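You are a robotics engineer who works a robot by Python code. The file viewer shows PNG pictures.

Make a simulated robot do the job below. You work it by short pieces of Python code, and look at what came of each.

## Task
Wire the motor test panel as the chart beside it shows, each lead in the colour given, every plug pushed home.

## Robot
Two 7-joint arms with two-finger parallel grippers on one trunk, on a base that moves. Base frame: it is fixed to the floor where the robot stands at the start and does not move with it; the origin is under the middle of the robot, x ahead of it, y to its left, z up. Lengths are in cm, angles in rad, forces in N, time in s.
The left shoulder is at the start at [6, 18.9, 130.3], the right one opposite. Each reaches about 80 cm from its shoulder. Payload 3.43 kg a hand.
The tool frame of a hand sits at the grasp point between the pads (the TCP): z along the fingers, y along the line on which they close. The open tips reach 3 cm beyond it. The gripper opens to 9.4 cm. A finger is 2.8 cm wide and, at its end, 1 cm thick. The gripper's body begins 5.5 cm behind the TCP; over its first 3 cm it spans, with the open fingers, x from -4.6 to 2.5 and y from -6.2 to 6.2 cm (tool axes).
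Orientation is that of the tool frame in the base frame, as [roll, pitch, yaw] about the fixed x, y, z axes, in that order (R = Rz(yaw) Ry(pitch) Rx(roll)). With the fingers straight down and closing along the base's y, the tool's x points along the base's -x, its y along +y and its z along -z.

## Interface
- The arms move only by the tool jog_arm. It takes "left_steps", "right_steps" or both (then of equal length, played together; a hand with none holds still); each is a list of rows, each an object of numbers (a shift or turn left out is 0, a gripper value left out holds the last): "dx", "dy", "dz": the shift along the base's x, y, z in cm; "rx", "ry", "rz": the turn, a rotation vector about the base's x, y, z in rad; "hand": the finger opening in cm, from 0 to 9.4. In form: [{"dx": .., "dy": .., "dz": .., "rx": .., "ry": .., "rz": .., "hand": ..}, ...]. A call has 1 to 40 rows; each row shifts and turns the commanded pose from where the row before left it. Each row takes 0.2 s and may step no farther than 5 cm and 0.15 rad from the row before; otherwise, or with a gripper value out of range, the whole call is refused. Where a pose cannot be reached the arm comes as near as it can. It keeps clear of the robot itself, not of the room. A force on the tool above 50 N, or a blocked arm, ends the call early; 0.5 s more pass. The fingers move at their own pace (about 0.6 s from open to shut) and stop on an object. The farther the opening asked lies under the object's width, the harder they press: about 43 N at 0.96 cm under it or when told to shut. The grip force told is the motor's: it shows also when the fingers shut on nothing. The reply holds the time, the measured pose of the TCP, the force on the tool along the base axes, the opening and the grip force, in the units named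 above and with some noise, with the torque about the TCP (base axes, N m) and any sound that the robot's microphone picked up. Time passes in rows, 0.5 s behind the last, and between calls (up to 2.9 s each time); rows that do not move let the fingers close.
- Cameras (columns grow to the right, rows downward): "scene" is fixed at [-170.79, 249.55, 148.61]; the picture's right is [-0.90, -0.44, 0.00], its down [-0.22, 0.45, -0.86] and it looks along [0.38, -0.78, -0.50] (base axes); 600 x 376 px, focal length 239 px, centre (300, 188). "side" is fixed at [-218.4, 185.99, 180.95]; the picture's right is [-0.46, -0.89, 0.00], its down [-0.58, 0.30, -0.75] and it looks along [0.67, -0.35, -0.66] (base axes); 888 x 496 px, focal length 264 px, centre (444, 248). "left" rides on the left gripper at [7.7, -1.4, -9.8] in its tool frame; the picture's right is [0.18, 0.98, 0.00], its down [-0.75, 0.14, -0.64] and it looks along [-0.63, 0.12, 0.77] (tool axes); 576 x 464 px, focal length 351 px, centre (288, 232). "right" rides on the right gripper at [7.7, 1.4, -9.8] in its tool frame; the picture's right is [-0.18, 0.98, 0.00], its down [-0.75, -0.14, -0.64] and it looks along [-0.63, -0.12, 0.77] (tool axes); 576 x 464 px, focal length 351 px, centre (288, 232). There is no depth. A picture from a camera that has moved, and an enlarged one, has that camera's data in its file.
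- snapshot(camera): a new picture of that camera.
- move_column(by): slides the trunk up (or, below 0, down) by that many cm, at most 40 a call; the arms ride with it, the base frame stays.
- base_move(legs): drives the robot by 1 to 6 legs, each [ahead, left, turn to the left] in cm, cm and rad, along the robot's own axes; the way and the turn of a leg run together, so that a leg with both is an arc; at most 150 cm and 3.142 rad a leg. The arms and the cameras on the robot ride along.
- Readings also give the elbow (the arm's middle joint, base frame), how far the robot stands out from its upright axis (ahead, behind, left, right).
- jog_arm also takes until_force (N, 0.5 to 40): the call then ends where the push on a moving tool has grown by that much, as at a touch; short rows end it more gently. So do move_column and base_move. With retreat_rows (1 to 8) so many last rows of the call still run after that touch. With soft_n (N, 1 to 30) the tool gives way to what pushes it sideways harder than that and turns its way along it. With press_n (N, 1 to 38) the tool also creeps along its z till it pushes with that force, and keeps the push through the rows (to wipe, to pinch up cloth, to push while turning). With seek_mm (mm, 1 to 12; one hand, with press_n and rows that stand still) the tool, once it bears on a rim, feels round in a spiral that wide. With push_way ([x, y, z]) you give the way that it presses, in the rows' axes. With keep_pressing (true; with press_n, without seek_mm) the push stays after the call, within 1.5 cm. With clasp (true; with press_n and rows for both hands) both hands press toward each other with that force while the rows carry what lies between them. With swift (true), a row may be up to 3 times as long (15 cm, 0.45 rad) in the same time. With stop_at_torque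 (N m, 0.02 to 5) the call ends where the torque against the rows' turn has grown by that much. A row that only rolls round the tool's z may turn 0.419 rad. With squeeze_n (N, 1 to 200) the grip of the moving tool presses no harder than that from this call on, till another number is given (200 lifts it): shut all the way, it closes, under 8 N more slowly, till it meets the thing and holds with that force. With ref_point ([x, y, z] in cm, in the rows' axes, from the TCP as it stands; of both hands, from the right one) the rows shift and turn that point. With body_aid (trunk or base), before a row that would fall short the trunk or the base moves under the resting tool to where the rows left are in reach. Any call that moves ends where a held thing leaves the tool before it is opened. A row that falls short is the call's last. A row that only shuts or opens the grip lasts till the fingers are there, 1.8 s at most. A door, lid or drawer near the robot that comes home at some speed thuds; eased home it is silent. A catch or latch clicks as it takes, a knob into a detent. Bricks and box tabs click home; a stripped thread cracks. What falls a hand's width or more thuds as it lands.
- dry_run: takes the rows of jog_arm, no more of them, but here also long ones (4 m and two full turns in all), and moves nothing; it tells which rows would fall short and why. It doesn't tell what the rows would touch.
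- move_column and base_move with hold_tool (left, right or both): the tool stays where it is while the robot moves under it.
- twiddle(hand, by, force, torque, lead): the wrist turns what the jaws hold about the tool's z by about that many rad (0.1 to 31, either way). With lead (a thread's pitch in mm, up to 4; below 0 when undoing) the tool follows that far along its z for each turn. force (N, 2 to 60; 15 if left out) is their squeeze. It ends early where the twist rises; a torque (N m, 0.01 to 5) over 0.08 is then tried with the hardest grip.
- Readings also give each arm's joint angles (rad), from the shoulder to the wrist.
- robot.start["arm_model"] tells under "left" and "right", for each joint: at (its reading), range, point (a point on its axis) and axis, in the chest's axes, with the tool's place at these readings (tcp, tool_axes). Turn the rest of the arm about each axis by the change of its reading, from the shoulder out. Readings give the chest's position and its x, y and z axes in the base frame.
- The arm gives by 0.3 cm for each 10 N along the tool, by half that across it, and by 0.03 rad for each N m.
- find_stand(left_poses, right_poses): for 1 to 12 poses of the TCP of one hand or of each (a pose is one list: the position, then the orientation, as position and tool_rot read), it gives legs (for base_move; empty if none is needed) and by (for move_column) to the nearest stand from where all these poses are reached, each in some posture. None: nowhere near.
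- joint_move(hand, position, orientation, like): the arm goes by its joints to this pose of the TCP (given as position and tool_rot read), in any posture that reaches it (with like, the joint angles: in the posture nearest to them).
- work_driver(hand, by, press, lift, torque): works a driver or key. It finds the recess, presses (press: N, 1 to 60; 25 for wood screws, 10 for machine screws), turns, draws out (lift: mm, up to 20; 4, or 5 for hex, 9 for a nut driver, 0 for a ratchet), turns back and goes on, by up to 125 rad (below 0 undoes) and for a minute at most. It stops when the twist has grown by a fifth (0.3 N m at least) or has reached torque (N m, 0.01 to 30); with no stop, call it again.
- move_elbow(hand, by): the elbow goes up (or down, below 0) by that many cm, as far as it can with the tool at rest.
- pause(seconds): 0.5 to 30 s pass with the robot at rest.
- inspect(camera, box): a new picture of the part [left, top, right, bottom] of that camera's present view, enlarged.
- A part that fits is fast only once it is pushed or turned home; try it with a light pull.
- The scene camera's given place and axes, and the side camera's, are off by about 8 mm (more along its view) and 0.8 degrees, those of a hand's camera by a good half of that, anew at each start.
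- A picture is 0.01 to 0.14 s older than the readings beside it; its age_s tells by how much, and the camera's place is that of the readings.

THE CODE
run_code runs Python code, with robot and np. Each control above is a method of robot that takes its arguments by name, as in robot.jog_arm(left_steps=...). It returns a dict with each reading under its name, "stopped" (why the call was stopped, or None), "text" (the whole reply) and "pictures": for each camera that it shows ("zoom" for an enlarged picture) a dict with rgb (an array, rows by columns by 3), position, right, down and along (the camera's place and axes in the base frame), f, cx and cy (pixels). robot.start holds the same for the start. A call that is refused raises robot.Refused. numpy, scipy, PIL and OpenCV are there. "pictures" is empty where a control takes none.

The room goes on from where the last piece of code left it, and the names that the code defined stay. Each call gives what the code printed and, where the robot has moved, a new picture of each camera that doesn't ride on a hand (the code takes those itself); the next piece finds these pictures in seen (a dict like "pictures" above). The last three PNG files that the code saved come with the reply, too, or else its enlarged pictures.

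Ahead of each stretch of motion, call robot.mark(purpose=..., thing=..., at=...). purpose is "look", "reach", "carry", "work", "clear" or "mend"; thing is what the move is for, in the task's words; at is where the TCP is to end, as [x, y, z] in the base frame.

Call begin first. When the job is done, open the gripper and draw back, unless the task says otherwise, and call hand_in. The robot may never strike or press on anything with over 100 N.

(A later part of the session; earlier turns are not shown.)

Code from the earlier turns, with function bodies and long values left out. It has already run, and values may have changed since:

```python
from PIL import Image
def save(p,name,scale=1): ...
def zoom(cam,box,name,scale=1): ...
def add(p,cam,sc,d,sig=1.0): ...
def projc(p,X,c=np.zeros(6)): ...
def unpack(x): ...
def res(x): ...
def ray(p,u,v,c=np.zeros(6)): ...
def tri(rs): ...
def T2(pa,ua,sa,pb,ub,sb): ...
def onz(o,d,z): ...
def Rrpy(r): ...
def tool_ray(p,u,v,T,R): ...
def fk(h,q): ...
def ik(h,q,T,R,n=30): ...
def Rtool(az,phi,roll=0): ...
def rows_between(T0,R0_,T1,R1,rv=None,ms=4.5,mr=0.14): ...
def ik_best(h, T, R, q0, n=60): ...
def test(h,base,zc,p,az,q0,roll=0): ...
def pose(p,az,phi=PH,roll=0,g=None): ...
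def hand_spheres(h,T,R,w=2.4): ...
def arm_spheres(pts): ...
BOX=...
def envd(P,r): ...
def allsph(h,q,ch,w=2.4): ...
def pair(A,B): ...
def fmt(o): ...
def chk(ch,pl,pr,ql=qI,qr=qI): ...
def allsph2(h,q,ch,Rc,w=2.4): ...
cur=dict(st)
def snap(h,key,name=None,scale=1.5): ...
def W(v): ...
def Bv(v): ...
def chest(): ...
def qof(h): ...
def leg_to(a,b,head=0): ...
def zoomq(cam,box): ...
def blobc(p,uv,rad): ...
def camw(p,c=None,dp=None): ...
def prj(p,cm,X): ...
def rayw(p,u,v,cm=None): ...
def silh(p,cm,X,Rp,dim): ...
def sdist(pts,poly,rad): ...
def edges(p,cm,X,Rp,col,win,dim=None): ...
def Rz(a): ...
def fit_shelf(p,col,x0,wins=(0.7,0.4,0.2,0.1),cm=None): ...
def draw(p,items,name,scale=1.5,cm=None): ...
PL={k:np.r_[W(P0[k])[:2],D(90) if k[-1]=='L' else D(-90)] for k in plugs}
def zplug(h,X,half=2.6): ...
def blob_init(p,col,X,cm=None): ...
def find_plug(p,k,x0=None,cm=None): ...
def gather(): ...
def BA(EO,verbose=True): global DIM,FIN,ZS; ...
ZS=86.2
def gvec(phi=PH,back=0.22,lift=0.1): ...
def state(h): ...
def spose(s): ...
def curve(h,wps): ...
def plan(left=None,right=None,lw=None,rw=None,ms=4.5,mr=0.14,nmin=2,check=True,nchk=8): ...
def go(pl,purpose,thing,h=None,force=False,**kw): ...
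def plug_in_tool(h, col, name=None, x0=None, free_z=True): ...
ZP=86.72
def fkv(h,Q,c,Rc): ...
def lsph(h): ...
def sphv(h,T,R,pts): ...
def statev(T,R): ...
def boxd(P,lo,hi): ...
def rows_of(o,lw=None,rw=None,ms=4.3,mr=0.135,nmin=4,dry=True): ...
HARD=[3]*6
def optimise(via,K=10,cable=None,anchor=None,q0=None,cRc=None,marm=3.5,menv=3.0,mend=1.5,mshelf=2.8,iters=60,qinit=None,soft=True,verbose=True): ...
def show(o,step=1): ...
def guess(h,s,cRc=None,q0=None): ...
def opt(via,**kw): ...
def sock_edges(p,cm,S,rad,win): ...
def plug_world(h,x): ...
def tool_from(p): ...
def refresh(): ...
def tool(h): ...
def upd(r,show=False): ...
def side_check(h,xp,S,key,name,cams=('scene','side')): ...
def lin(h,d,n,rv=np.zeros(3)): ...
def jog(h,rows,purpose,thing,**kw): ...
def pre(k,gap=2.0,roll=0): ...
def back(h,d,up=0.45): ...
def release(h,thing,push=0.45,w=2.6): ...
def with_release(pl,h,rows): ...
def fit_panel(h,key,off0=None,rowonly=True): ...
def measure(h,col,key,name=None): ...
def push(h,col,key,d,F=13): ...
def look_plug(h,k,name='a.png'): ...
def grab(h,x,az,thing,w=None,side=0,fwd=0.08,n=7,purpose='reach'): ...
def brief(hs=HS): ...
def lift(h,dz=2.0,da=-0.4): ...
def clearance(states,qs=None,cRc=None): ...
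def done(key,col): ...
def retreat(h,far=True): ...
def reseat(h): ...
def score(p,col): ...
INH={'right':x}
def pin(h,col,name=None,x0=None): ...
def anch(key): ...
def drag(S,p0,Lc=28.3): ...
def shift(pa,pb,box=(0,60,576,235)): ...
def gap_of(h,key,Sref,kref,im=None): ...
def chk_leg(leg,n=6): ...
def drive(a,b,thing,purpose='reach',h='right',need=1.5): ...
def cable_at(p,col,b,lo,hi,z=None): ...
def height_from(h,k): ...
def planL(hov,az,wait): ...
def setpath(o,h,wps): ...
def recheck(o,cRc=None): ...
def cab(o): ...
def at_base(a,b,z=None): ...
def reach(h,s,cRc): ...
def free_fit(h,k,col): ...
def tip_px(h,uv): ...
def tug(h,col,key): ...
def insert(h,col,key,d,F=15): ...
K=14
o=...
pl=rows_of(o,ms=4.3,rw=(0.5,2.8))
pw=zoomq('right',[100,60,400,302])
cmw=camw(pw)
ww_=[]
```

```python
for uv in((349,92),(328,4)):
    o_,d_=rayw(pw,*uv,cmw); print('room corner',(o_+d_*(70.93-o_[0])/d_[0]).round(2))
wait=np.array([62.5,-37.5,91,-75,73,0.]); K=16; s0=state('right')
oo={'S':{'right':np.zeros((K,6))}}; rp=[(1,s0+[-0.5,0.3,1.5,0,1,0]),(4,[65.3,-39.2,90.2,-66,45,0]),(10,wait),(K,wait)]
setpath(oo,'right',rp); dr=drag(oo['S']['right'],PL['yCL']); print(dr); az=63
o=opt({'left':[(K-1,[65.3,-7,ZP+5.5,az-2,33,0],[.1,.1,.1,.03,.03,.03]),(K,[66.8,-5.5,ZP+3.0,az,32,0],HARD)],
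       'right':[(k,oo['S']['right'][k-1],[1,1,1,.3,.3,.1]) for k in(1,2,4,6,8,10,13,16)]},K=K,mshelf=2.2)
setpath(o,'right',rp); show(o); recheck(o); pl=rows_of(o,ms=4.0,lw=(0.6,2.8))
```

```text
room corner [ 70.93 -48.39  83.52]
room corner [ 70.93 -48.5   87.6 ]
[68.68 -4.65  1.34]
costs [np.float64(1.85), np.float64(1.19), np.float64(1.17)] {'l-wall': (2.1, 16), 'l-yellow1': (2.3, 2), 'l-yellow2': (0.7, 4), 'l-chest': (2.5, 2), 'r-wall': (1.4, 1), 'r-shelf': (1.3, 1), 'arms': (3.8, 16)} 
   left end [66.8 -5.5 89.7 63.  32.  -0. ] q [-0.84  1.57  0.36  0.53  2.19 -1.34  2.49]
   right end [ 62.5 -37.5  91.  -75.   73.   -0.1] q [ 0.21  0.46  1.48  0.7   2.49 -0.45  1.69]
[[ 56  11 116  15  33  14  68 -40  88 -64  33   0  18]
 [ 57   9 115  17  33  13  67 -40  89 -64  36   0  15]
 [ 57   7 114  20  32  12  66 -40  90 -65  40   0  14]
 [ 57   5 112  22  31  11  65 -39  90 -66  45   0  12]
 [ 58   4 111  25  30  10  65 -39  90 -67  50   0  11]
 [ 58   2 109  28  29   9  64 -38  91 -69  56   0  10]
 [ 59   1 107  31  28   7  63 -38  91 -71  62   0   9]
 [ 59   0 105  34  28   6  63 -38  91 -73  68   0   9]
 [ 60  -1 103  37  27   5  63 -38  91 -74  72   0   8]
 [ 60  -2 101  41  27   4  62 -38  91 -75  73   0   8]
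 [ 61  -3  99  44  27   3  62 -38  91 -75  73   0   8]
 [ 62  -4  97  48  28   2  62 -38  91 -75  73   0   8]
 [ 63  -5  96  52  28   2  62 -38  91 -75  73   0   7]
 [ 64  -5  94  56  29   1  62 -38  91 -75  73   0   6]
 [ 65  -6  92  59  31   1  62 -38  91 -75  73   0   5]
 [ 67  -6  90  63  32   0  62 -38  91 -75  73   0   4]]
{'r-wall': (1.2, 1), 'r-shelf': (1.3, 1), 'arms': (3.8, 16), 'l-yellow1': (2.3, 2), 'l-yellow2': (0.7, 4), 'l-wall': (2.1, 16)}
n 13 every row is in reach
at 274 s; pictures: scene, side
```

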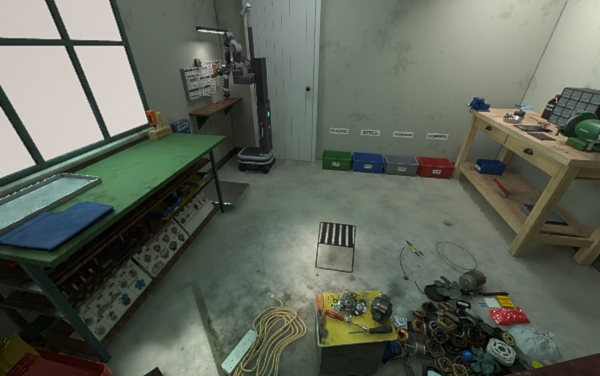

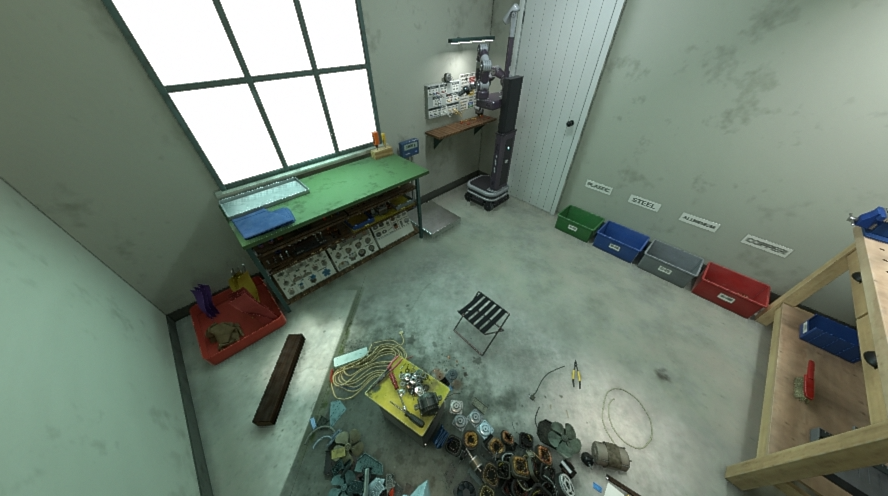

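```python
BOX['side']=([-100,-70,0],[90,-48.4,250]); recheck(o)
r=go(pl,'reach','left plug of the yellow lead for SWITCH MID - MOTOR MID','left')
snap('left','t','c.png',1.5)
x=look_plug('left','yCL'); free_fit('left','yCL','y')
pw=zoomq('left',[200,60,500,302]); Image.fromarray(pw['rgb'].astype(np.uint8)).save('b.png'); cmw=camw(pw)
print(chest()[0])
```

```text
{'r-wall': (1.2, 1), 'r-shelf': (1.3, 1), 'arms': (3.8, 16), 'l-yellow1': (2.3, 2), 'l-yellow2': (0.7, 4), 'l-wall': (2.1, 16)}
left [66.7 -5.2 89.6 62.6 31.9  0.3] w 2.79 F [-0.2  0.5  0.1] q [-0.83  1.57  0.31  0.61  2.18 -1.32  2.52]
right [ 62.5 -37.8  91.1 -75.1  73.   -0.1] w 1.06 F [-0.9  0.1  0. ] q [ 0.21  0.8   0.68  1.44  1.86 -0.28  2.36]
yCL [67.76 -4.74] 77.3 52 0.005
yCL shift [ 0.01  0.02 -0.04] rot [ 0.95  2.18 -0.36] sd [0.02 0.02 0.06] [0.39 1.14 0.26] res 0.0022047321870015983
[ 19.06  -5.66 130.44]
at 278 s; pictures: scene, side, c.png, a.png, b.png
```

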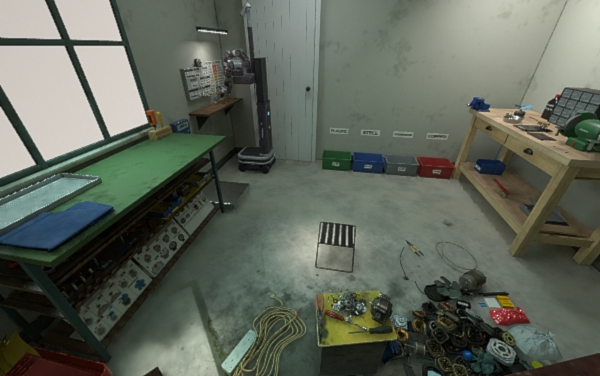

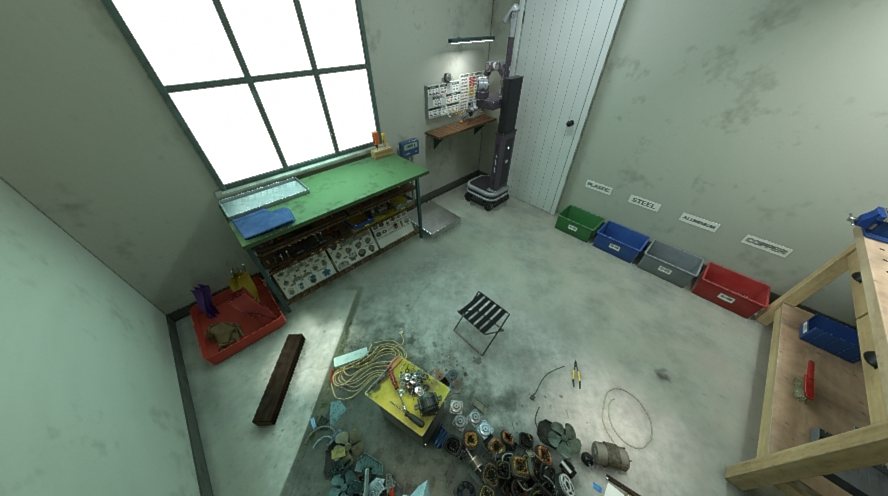

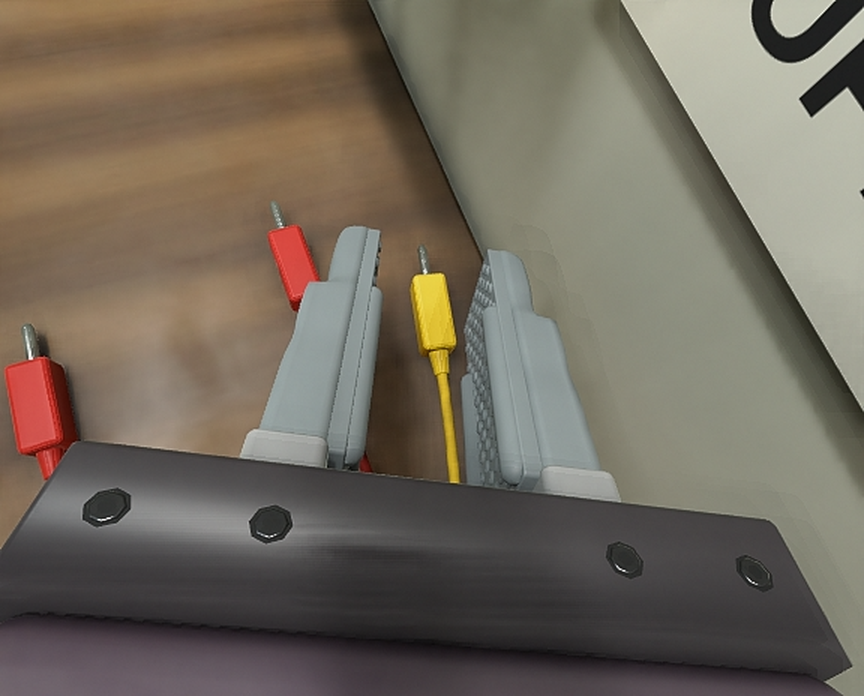

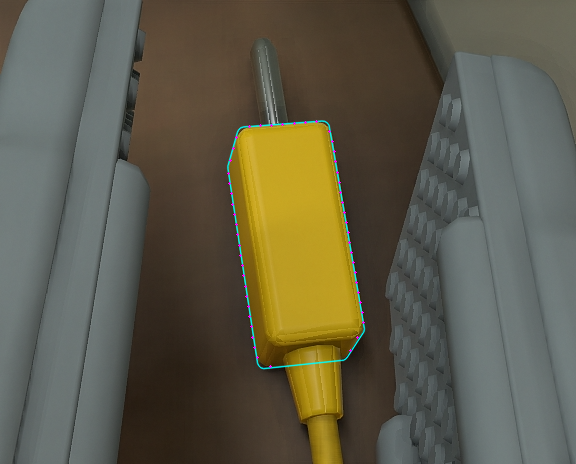

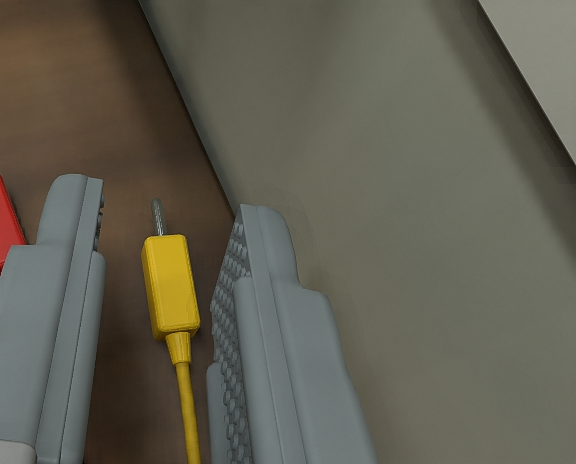

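```python
ww_=[]
for uv in((233,210),(150,30)):
    o_,d_=rayw(pw,*uv,cmw); X=(o_+d_*(ZS-o_[2])/d_[2]); ww_.append(X[0]); print(X.round(2))
if min(ww_)-PL['yCL'][0]>2.9:
    ok=grab('left',PL['yCL'],63,'left plug of the yellow lead for SWITCH MID - MOTOR MID',w=2.45,side=0.03,fwd=0.0,n=8); print(ok)
    x,p,cm=plug_in_tool('left','y','a.png'); print(x[:3],np.degrees(x[3:])); INH['left']=x.copy()
    zoom('scene',[186,66,246,116],'c.png')
```

```text
[70.7  -2.82 86.2 ]
[70.6   3.98 86.2 ]
at 278 s; pictures: none, as the robot has not moved
```

```python
ok=grab('left',PL['yCL'],63,'left plug of the yellow lead for SWITCH MID - MOTOR MID',w=2.45,side=0.05,fwd=0.0,n=8); print(ok)
x,p,cm=plug_in_tool('left','y','a.png'); print(x[:3],np.degrees(x[3:])); INH['left']=x.copy()
zoom('scene',[186,66,246,116],'c.png')
```

```text
every row is in reach
  >> stopped in row 8 (left hand): the force on the tool changed by as much as was asked; the commanded pose now lies on the row's line, as far along as the tool got
left [67.6 -4.8 86.5 63.3 31.9 -0.3] w 2.5 F [-0.4 -0.1  0.8] q [-0.81  1.8   0.16  0.45  2.18 -1.36  2.45]
right [ 62.5 -37.8  91.1 -75.1  72.9  -0.1] w 1.06 F [-0.5  1.  -0.1] q [ 0.21  0.8   0.68  1.44  1.86 -0.28  2.36]
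touch z 86.53 -> [67.61 -4.84 86.68 63.17 31.94 -0.15] w 1.07 grip 42.9
True
[ 0.33 -0.02  0.03] [-1.1  -0.96 -0.2 ]
c.png 7.52 times; it has an f, cx and cy of its own (376, 600, 3) 1798.7 931.7 917.4
at 282 s; pictures: scene, side, a.png, c.png
```

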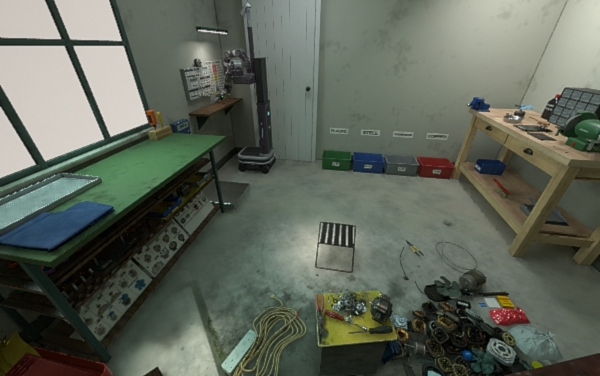

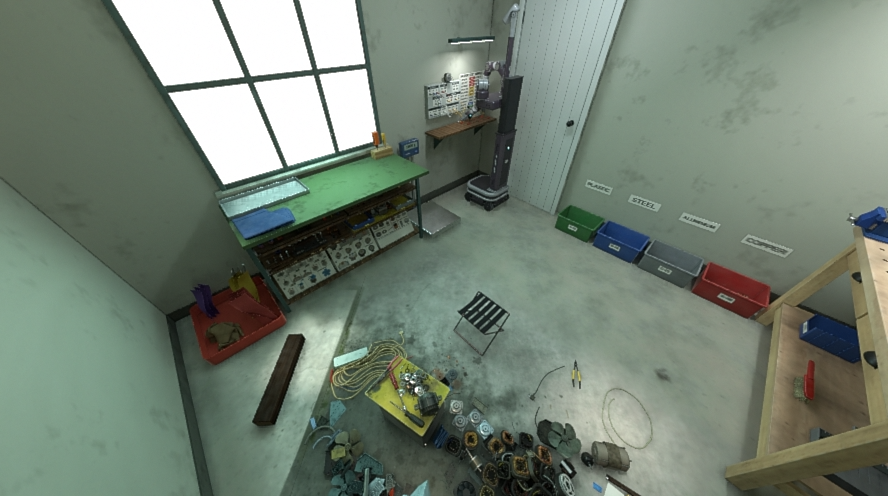

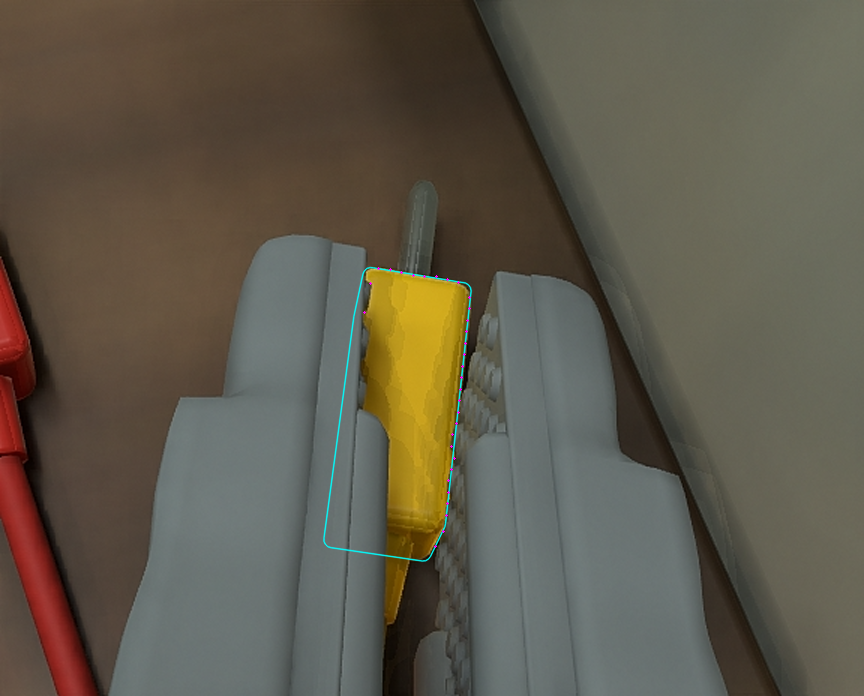

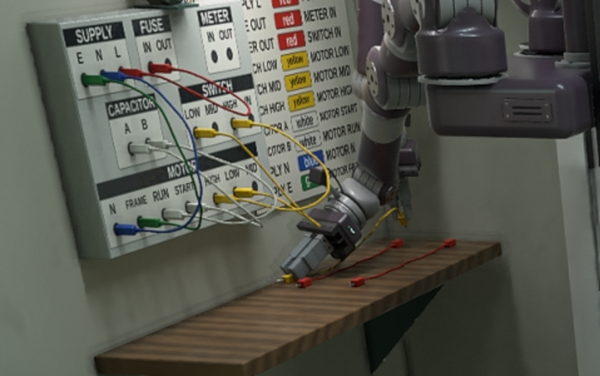

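```python
K=18
o=opt({'left':[(1,state('left')+[-0.9,-0.2,1.9,0,0,0],[.4,.3,.6,.1,.1,.1]),(K,[57,16,120,5,34,15],[.1,.1,.1,.02,.02,.01])],
       'right':[(K-2,[59,0.5,103,-8,34,0],[.1,.3,.2,.02,.02,0]),(K,pre('MM',1.5,3),[3,3,3,3,3,.03])]},K=K,cable=28.0,mshelf=2.4)
show(o); recheck(o); pl=rows_of(o,ms=4.0); cab(o)
```

```text
costs [np.float64(1387.51), np.float64(2.44), np.float64(2.33)] {'l-wall': (2.2, 1), 'l-motor': (1.8, 18), 'l-shelf': (1.9, 1), 'l-yellow1': (2.4, 12), 'l-yellow2': (0.6, 11), 'r-panel': (1.6, 18), 'r-yellow1': (0.8, 18), 'r-yellow2': (-2.2, 18), 'arms': (3.5, 11)} cable 26.6..21.1
   left end [ 56.8  15.1 119.9  15.2  55.8  13.4] q [-0.28 -0.12  0.38  2.36  1.72 -0.47  1.76]
   right end [ 61.6   5.2 102.6   0.   32.    7.5] q [-1.02  0.25  1.55  0.92  1.23 -0.82  2.82]
[[ 67  -5  89  61  32   2  63 -37  92 -74  67  -5  27   3]
 [ 65  -4  91  59  32   4  63 -37  93 -71  65  -7  26   3]
 [ 64  -4  93  56  32   8  63 -35  93 -68  65  -8  25   4]
 [ 63  -3  95  53  33  11  63 -34  94 -65  66  -8  25   4]
 [ 61  -2  98  49  35  13  63 -32  95 -62  66  -7  24   3]
 [ 60  -1 100  45  37  15  64 -30  96 -59  66  -6  24   3]
 [ 59   0 103  40  40  16  64 -28  96 -55  66  -5  24   3]
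 [ 58   1 106  35  44  16  64 -26  97 -51  65  -4  25   4]
 [ 58   3 108  30  48  15  64 -24  98 -47  63  -3  25   3]
 [ 57   4 111  26  51  13  64 -21  98 -42  62  -1  25   3]
 [ 57   5 113  22  54  11  63 -18  99 -37  60   1  25   3]
 [ 56   7 115  20  55  10  63 -15 100 -32  58   3  25   3]
 [ 56   9 116  18  56  10  62 -11 100 -26  56   5  24   3]
 [ 56  10 117  17  56  10  61  -7 101 -20  52   7  23   3]
 [ 56  11 118  16  56  11  61  -3 102 -14  47   8  21   4]
 [ 56  13 119  16  56  12  60   0 103  -9  42   8  20   4]
 [ 57  14 119  15  56  13  61   3 103  -4  37   8  20   5]
 [ 57  15 120  15  56  13  62   5 103   0  32   8  21   6]]
{'l-wall': (2.2, 1), 'l-shelf': (1.9, 1), 'arms': (2.9, 15), 'l-yellow2': (0.6, 11), 'l-yellow1': (2.4, 12), 'r-yellow2': (-2.2, 18), 'l-motor': (1.8, 18), 'r-panel': (1.6, 18), 'r-yellow1': (0.8, 18)}
n 18 every row is in reach
1 [ 64. -10.  89.] [ 62. -33.  95.]
2 [62. -9. 91.] [ 62. -32.  96.]
3 [61. -9. 93.] [ 61. -30.  97.]
4 [59. -8. 95.] [ 61. -29.  97.]
5 [58. -7. 98.] [ 61. -28.  98.]
6 [ 56.  -5. 101.] [ 61. -26.  99.]
7 [ 55.  -4. 104.] [ 61. -24. 100.]
8 [ 54.  -2. 107.] [ 61. -22. 100.]
9 [ 53.  -1. 110.] [ 61. -20. 101.]
10 [ 52.   1. 112.] [ 60. -18. 101.]
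11 [ 52.   3. 115.] [ 59. -15. 102.]
12 [ 51.   5. 117.] [ 58. -12. 102.]
13 [ 51.   7. 119.] [ 57.  -9. 103.]
14 [ 51.   8. 120.] [ 56.  -5. 103.]
15 [ 51.   9. 121.] [ 55.  -2. 104.]
16 [ 51.  11. 121.] [ 54.   1. 104.]
17 [ 51.  12. 122.] [ 55.   3. 103.]
18 [ 52.  13. 122.] [ 56.   5. 103.]
at 282 s; pictures: scene, side
```

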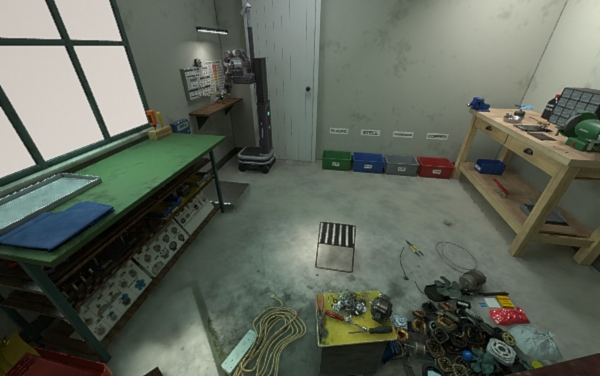

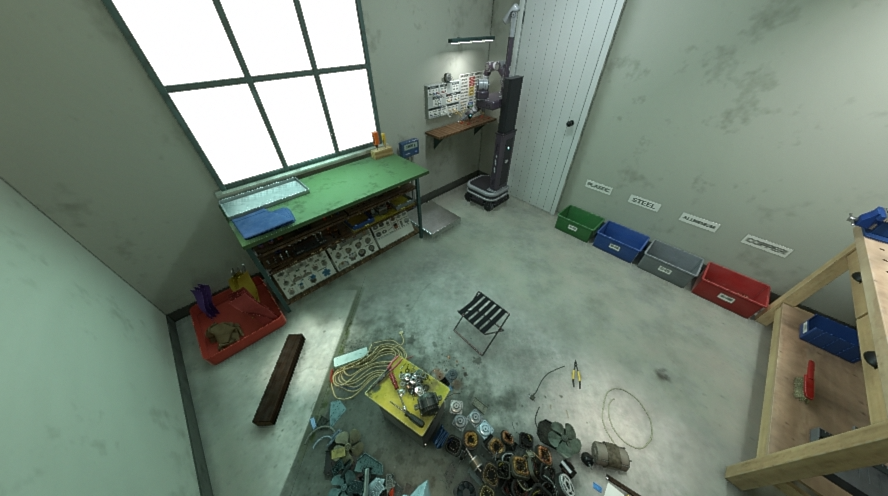

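```python
BOX['motor']=([60.5,13.5,128.7],[72,25.5,139])
o=opt({'left':[(1,state('left')+[-0.9,-0.2,1.9,0,0,0],[.4,.3,.6,.1,.1,.1]),(K,[55.5,16,119,15,48,15],[.3,.1,.1,.02,.02,.01])],
       'right':[(K-2,[59,0.5,103,-8,34,0],[.1,.3,.2,.02,.02,0]),(K,pre('MM',1.5,3),[3,3,3,3,3,.03])]},K=K,cable=28.0,mshelf=2.4)
show(o,2); recheck(o); pl=rows_of(o,ms=4.0)
if o['cost']<3.5 and pl['dry'].startswith('every'):
    r=go(pl,'carry','yellow plug to MOTOR MID','right')
    snap('right','t','b.png',1.5)
    zoom('scene',[186,66,246,116],'c.png')
    S,tip,xp,d=measure('right','y','MM','a.png')
```

```text
costs [np.float64(1480.61), np.float64(2.17), np.float64(2.41)] {'l-wall': (2.2, 1), 'l-shelf': (1.9, 1), 'l-yellow1': (2.0, 14), 'l-yellow2': (0.7, 12), 'r-panel': (1.6, 18), 'r-yellow1': (0.8, 18), 'r-yellow2': (-2.2, 18), 'arms': (3.5, 10)} cable 25.9..19.4
   left end [ 55.6  14.9 118.2  23.4  50.6   6.6] q [-0.32 -0.15  0.47  2.42  1.39 -0.52  2.33]
   right end [ 61.6   5.2 102.6   0.   32.    7.5] q [-1.02  0.25  1.55  0.92  1.23 -0.82  2.82]
[[ 65  -4  91  55  34   1  63 -35  92 -68  63  -5  25   3]
 [ 63  -3  95  45  38   3  64 -32  93 -59  62  -4  24   3]
 [ 61  -1 100  36  46   4  64 -28  94 -49  60  -1  23   4]
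 [ 59   2 105  29  52   2  63 -23  95 -39  57   1  23   3]
 [ 58   4 110  24  55   0  63 -18  97 -29  52   2  23   3]
 [ 57   6 113  21  55  -1  62 -12  99 -20  46   2  22   3]
 [ 57   9 116  20  54   0  61  -6 101 -13  41   4  20   3]
 [ 56  12 117  21  52   3  60   0 103  -6  36   6  19   4]
 [ 56  15 118  23  51   7  62   5 103   0  32   8  19   4]]
{'l-wall': (2.2, 1), 'l-shelf': (1.9, 1), 'arms': (2.0, 15), 'l-yellow2': (0.7, 12), 'l-yellow1': (2.0, 14), 'r-yellow2': (-2.2, 18), 'r-panel': (1.6, 18), 'r-yellow1': (0.8, 18)}
n 17 every row is in reach
left [ 55.6  14.9 118.1  23.8  51.    6.4] w 1.07 F [-0.2 -0.  -0.9] q [-0.33 -0.27  0.63  2.31  1.53 -0.51  2.2 ]
right [ 61.4   5.3 102.6  -0.   31.9   7.6] w 1.06 F [-0.3  0.2  0.1] q [-1.02  0.3   1.44  1.04  1.18 -0.84  2.9 ]
c.png 7.52 times; it has an f, cx and cy of its own (376, 600, 3) 1798.7 931.7 917.4
panel off [-0.26  0.25  0.35] sd [0.05 0.02 0.06] rot [ 0.   -0.03 -0.  ] [('MM', 40, 0.005)]
pin shift from body fit: lat 0.00 ax 0.08 contrast 3.57 4.73
in hand [ 0.37  0.02 -0.02] [-1.51  0.19 -0.9 ] socket-tip [ 1.42 -0.18  0.07]
at 286 s; pictures: scene, side, b.png, c.png, a.png
```

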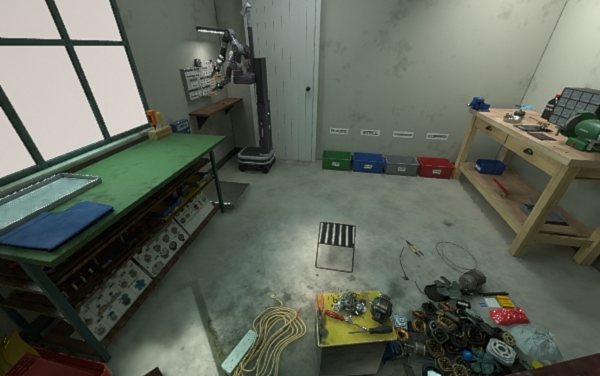

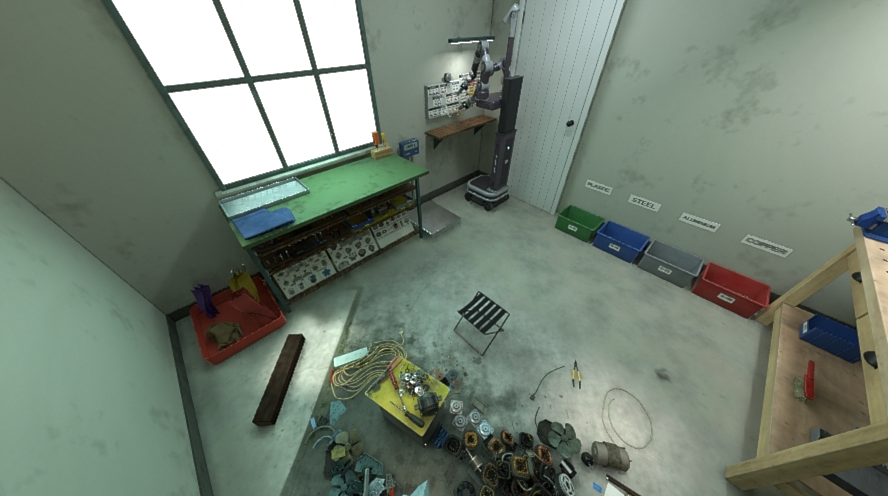

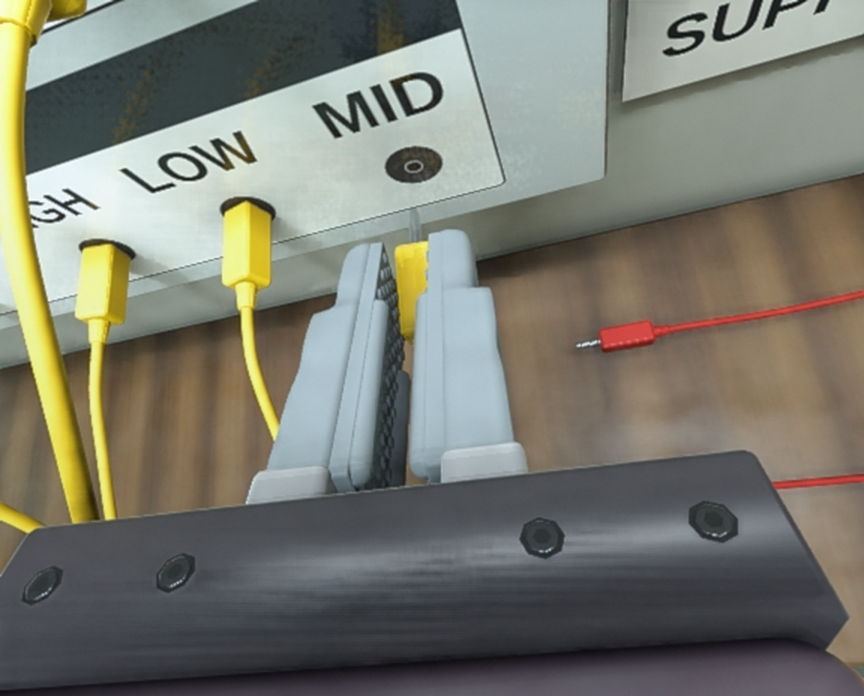

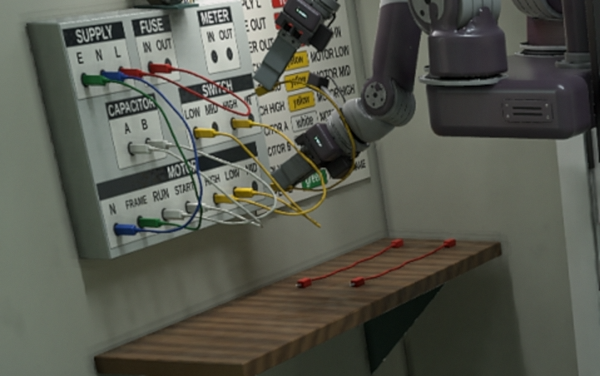

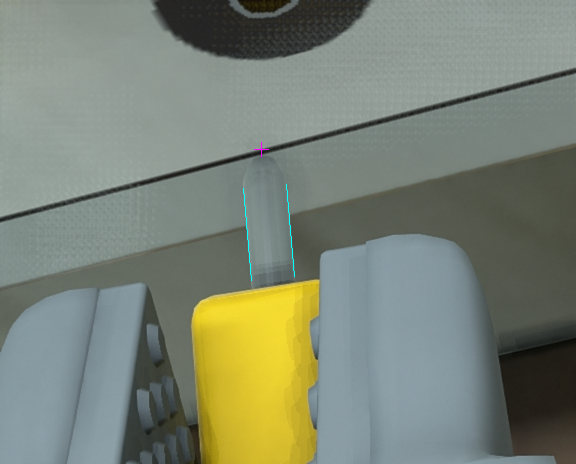

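```python
d=np.array([1.5,-0.18,0.04])
t=robot.dry_run(right_steps=lin('right',[3.5,0,0],4))['text']; print(t)
if t.startswith('every'):
    ok=insert('right','y','MM',d); print(ok)
    snap('right','t','b.png',1.5); snap('left','t','a.png',1.5)
```

```text
every row is in reach
  >> heard: snap
  >> stopped in row 19 (right hand): the force on the tool changed by as much as was asked; the commanded pose now lies on the row's line, as far along as the tool got
right [ 64.41   5.23 102.62  -0.13  32.41   7.25] w 1.06 F [-5.4 -1.  -0.7] M [-0.02  0.11  0.  ]
went in 1.48 snap True
  >> stopped in row 7 (right hand): the force on the tool changed by as much as was asked; the commanded pose now lies on the row's line, as far along as the tool got
right [ 64.45   5.26 102.55  -0.4   32.44   7.26] w 1.06 F [ 0.  -2.8 -1.9] M [-0.08  0.09 -0.11]
held True
True
at 292 s; pictures: scene, side, b.png, a.png
```

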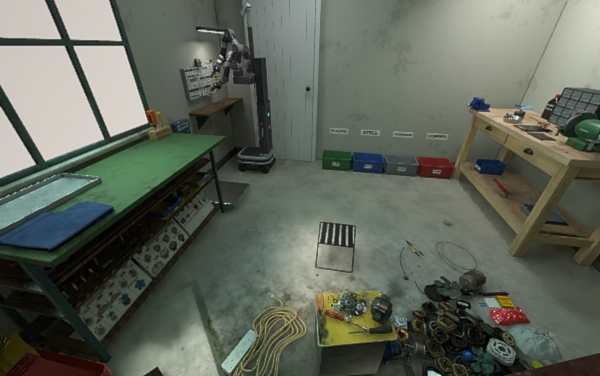

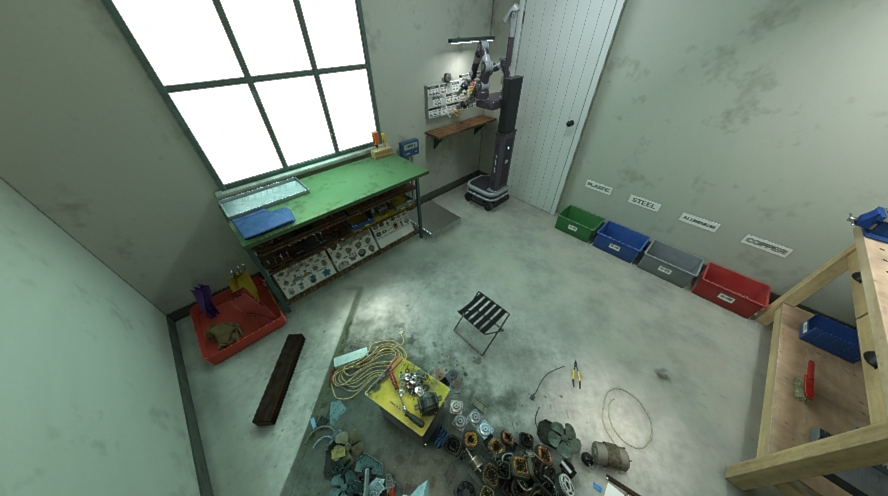

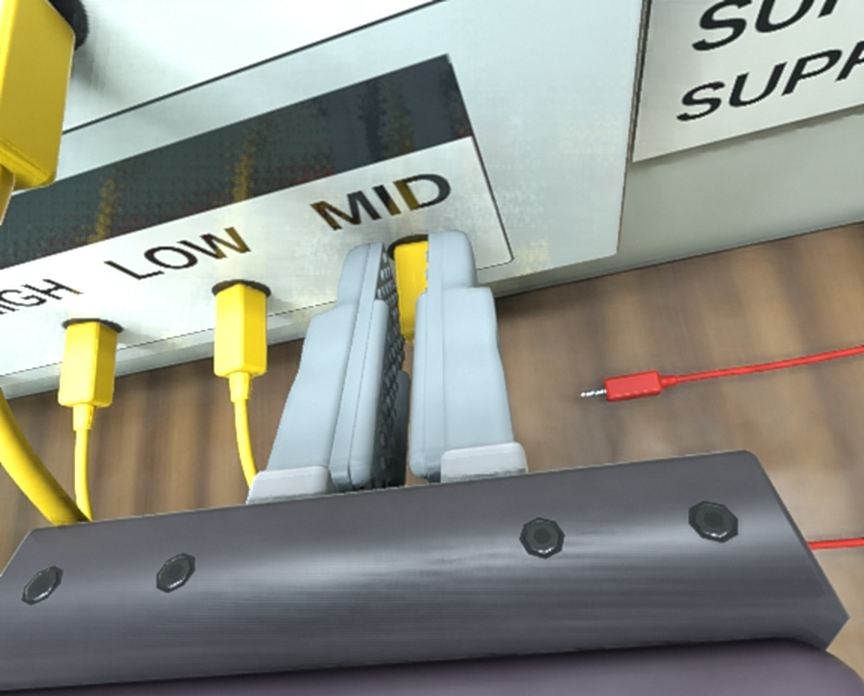

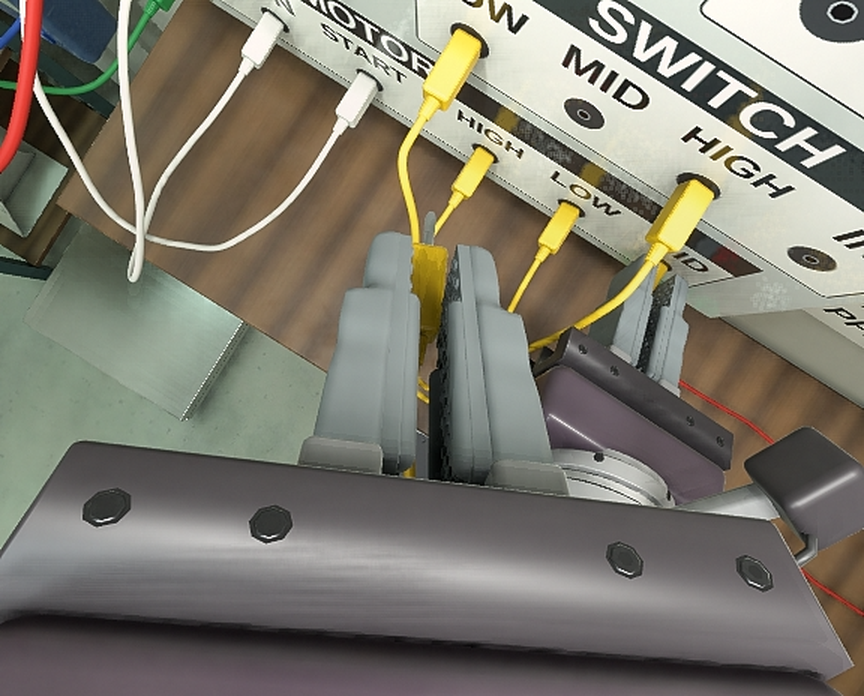

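```python
for az in(-98,-90,-82,-75): print(az,reach('right',[54.8,-40.2,ZP,az,32,0],chest()),reach('right',[54.8,-39.5,ZP+2.6,az,32,0],chest()))
K=16; s0=state('right')
o=opt({'right':[(1,s0+[-2.0,-0.1,0.9,0,0,0],[.5,.8,.6,.2,.2,.2]),(2,s0+[-4.4,-1.3,1.9,0,0,0],[.3,.6,.4,.15,.05,.1]),(4,[57.5,-3,105,-12,36,5],[.2,.2,.2,.02,.01,.01]),(K-1,[54.8,-37.5,ZP+4.8,-86,33,0],[.1,.1,.1,.03,.03,.03]),(K,[54.8,-39.5,ZP+2.6,-90,32,0],HARD)],
       'left':[(3,state('left'),[.1,.1,.1,.03,.03,.02]),(K-2,pre('WM',3.5,14)+[0,0,1.0,0,0,0],[.05,.2,.2,.05,.05,0]),(K,pre('WM',1.5,14),[3,3,3,3,3,.03])]},K=K,cable=25,anchor=('left',anch('MM')),mshelf=2.4)
recheck(o); show(o); pl=rows_of(o,ms=4.0)
```

```text
-98 (array([-0.1 ,  1.05,  1.24,  0.62,  1.94, -1.08,  2.89]), np.float64(0.0013596432763721012)) (array([-0.12,  0.93,  1.27,  0.72,  1.96, -1.09,  2.9 ]), np.float64(0.0014143777849516936))
-90 (array([-0.11,  1.  ,  1.31,  0.69,  1.78, -1.04,  2.97]), np.float64(0.0018041315655043294)) (array([-0.14,  0.87,  1.32,  0.8 ,  1.8 , -1.04,  2.98]), np.float64(0.0018354917204838085))
-82 (array([-0.12,  0.92,  1.48,  0.63,  1.63, -1.02,  3.  ]), np.float64(0.004577523507323964)) (array([-0.14,  0.78,  1.5 ,  0.74,  1.65, -1.02,  3.  ]), np.float64(0.005070759306338106))
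-75 (array([-0.11,  0.85,  1.66,  0.52,  1.5 , -1.  ,  3.  ]), np.float64(0.12474462873526006)) (array([-0.14,  0.71,  1.66,  0.66,  1.53, -1.  ,  3.  ]), np.float64(0.7514822703688717))
costs [np.float64(2.09), np.float64(2.05), np.float64(2.05)] {'l-panel': (1.6, 16), 'l-pWH': (2.7, 16), 'l-yellow1': (-1.0, 16), 'l-yellow2': (-1.0, 16), 'r-panel': (0.8, 1), 'r-shelf': (2.6, 16), 'r-pMM': (0.5, 1), 'r-yellow1': (1.0, 1), 'r-yellow2': (-2.0, 1), 'r-chest': (2.5, 3), 'arms': (3.5, 1)} cable 20.1..13.1
   right end [ 54.8 -39.5  89.3 -90.   32.   -0.1] q [-0.13  0.8   1.57  0.52  1.85 -1.07  2.86]
   left end [ 61.6  13.7 112.3   0.   32.   16.3] q [-0.21 -0.01  1.02  2.16  0.37 -1.06  2.82]
{'r-panel': (0.8, 1), 'r-pMM': (0.5, 1), 'r-yellow1': (1.0, 1), 'r-yellow2': (-2.0, 1), 'arms': (2.0, 1), 'l-yellow1': (-1.0, 16), 'l-yellow2': (-1.0, 16), 'l-panel': (1.6, 16)}
[[ 56  15 118  23  51   7  62   5 104   0  31   7  20   3]
 [ 56  15 118  22  51   8  60   4 105  -2  33   7  20   4]
 [ 56  15 118  21  50   9  59   1 105  -7  36   6  20   4]
 [ 56  15 117  19  49   9  58  -3 105 -13  39   5  20   4]
 [ 57  15 117  18  47  10  57  -6 104 -19  40   3  19   4]
 [ 57  15 117  16  46  11  57  -9 103 -26  40   1  19   5]
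 [ 57  14 117  15  44  11  57 -12 102 -32  40   0  18   5]
 [ 58  14 116  13  43  12  57 -16 100 -39  39  -2  18   6]
 [ 58  14 116  11  41  13  56 -19  99 -46  39  -3  17   7]
 [ 58  14 115   9  40  13  56 -22  98 -53  38  -4  17   9]
 [ 59  14 115   8  38  14  56 -25  96 -60  37  -5  16  10]
 [ 59  14 115   6  37  14  56 -28  95 -66  36  -5  16  13]
 [ 60  14 114   4  35  15  56 -31  94 -73  35  -5  15  15]
 [ 60  14 114   3  34  15  55 -34  92 -79  34  -5  14  18]
 [ 61  14 113   1  33  16  55 -37  91 -85  33  -3  14  20]
 [ 62  14 112   0  32  16  55 -39  89 -90  32   0  13  22]]
n 16 every row is in reach
at 292 s; pictures: scene, side
```

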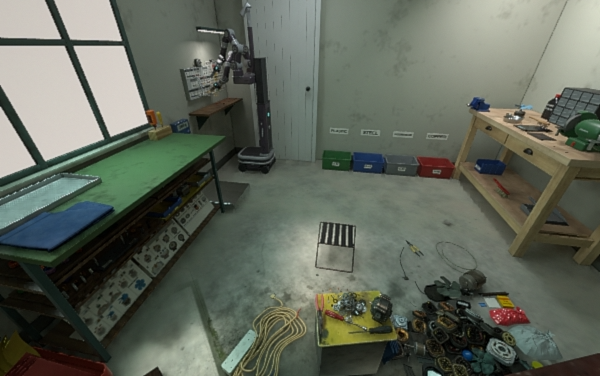

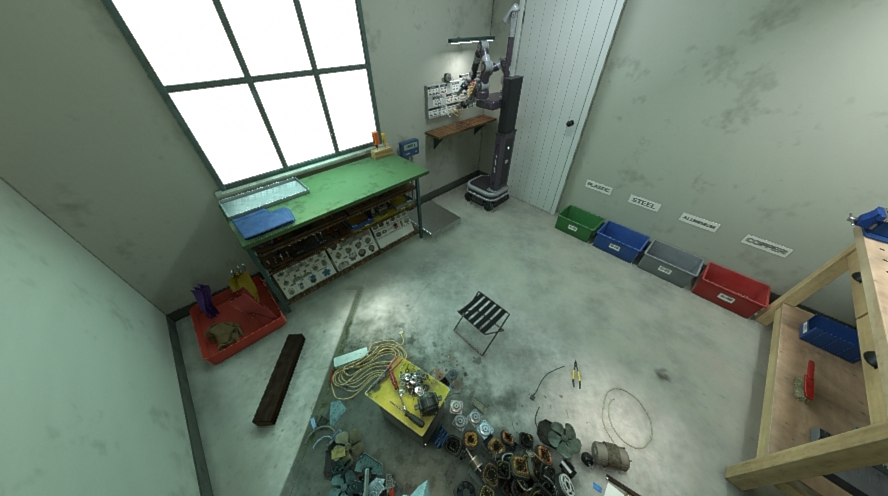

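```python
pl=with_release(pl,'right',release('right','yellow plug in MOTOR MID',0.15,w=2.7))
r=go(pl,'carry','yellow plug to SWITCH MID','left')
snap('left','t','b.png',1.5)
zoom('scene',[186,66,246,116],'c.png')
S,tip,xp,d=measure('left','y','WM','a.png')
```

```text
left [ 61.6  13.7 112.5   0.2  32.   16.2] w 1.07 F [-0.4  0.8 -0.1] q [-0.21 -0.27  1.29  1.99  0.41 -0.93  2.76]
right [ 54.9 -39.4  89.2 -89.5  31.6  -0. ] w 2.66 F [0.2 0.2 0.8] q [-0.14  0.89  1.31  0.81  1.78 -1.04  2.99]
c.png 7.52 times; it has an f, cx and cy of its own (376, 600, 3) 1798.7 931.7 917.4
panel off [-0.37  0.33  0.37] sd [0.01 0.   0.02] rot [-0.06  0.04  0.1 ] [('WM', 40, 0.003), ('WI', 40, 0.002)]
pin shift from body fit: lat -0.00 ax 0.02 contrast 4.32 4.31
in hand [ 0.38 -0.   -0.04] [ 0.62  1.06 -0.04] socket-tip [ 1.21  0.02 -0.25]
at 297 s; pictures: scene, side, b.png, c.png, a.png
```

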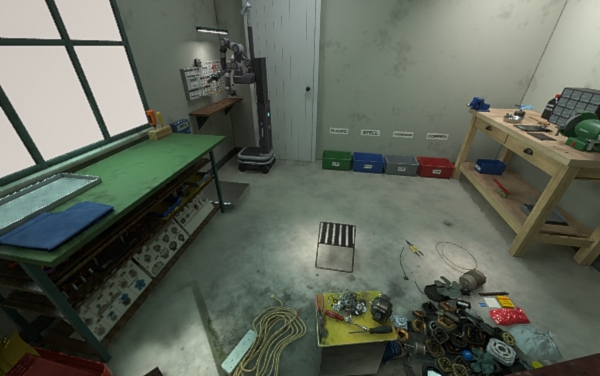

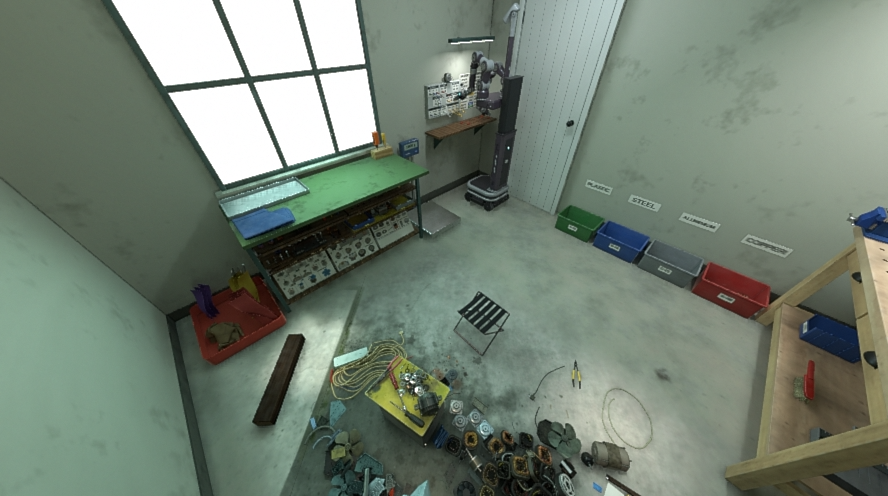

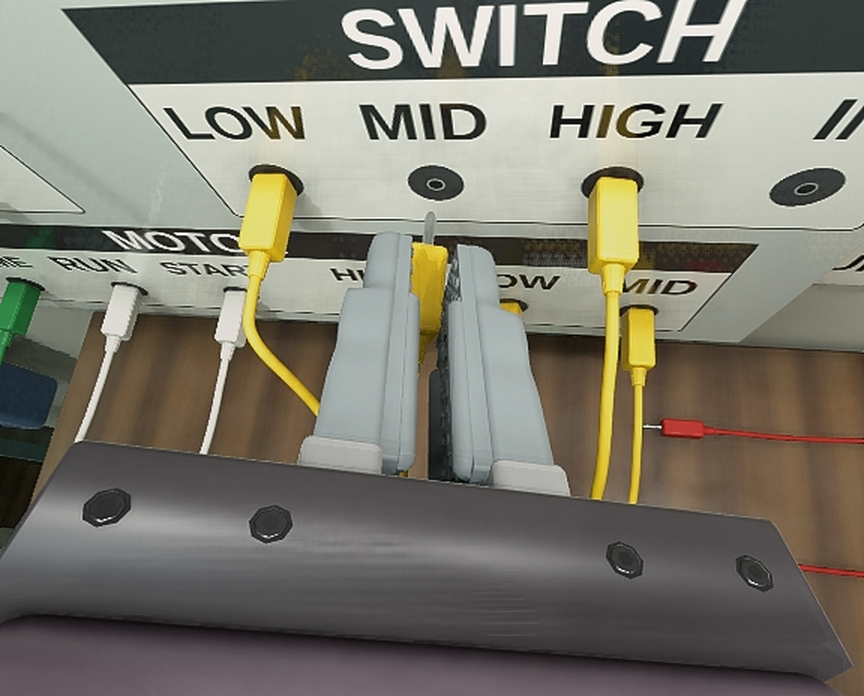

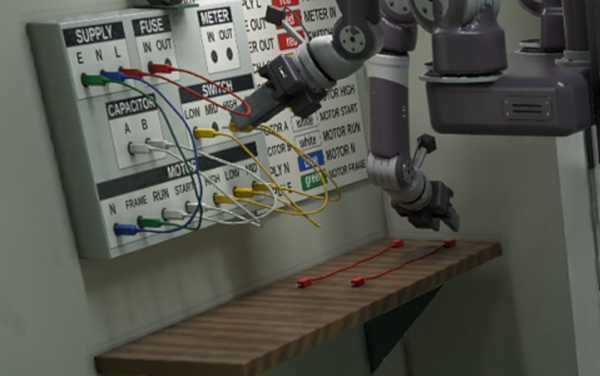

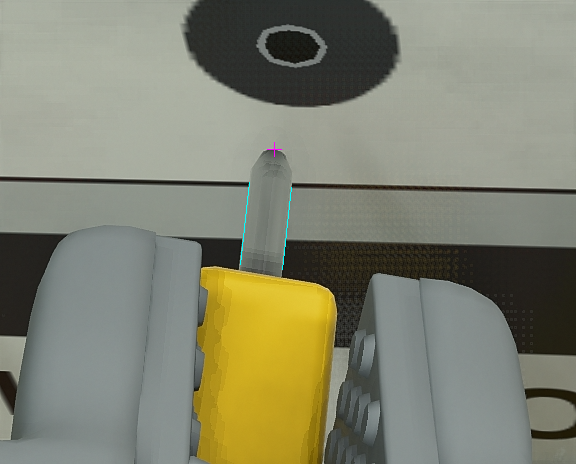

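```python
t=robot.dry_run(left_steps=lin('left',[3.3,0,-0.25],4))['text']; print(t)
if t.startswith('every'):
    ok=insert('left','y','WM',d); print(ok)
    snap('left','t','b.png',1.5); snap('right','t','c.png',1.5)
    x=look_plug('right','rBR')
```

```text
every row is in reach
  >> stopped in row 12 (left hand): the force on the tool changed by as much as was asked; the commanded pose now lies on the row's line, as far along as the tool got
left [ 62.83  13.54 112.16   0.3   32.31  16.29] w 1.07 F [-5.9 -0.8  2.9] M [ 0.02 -0.03 -0.01]
went in 0.02 snap False
NOT HOME
False
rBR [ 55.05 -40.  ] -91.6 52 0.011
at 300 s; pictures: scene, side, b.png, c.png, a.png
```

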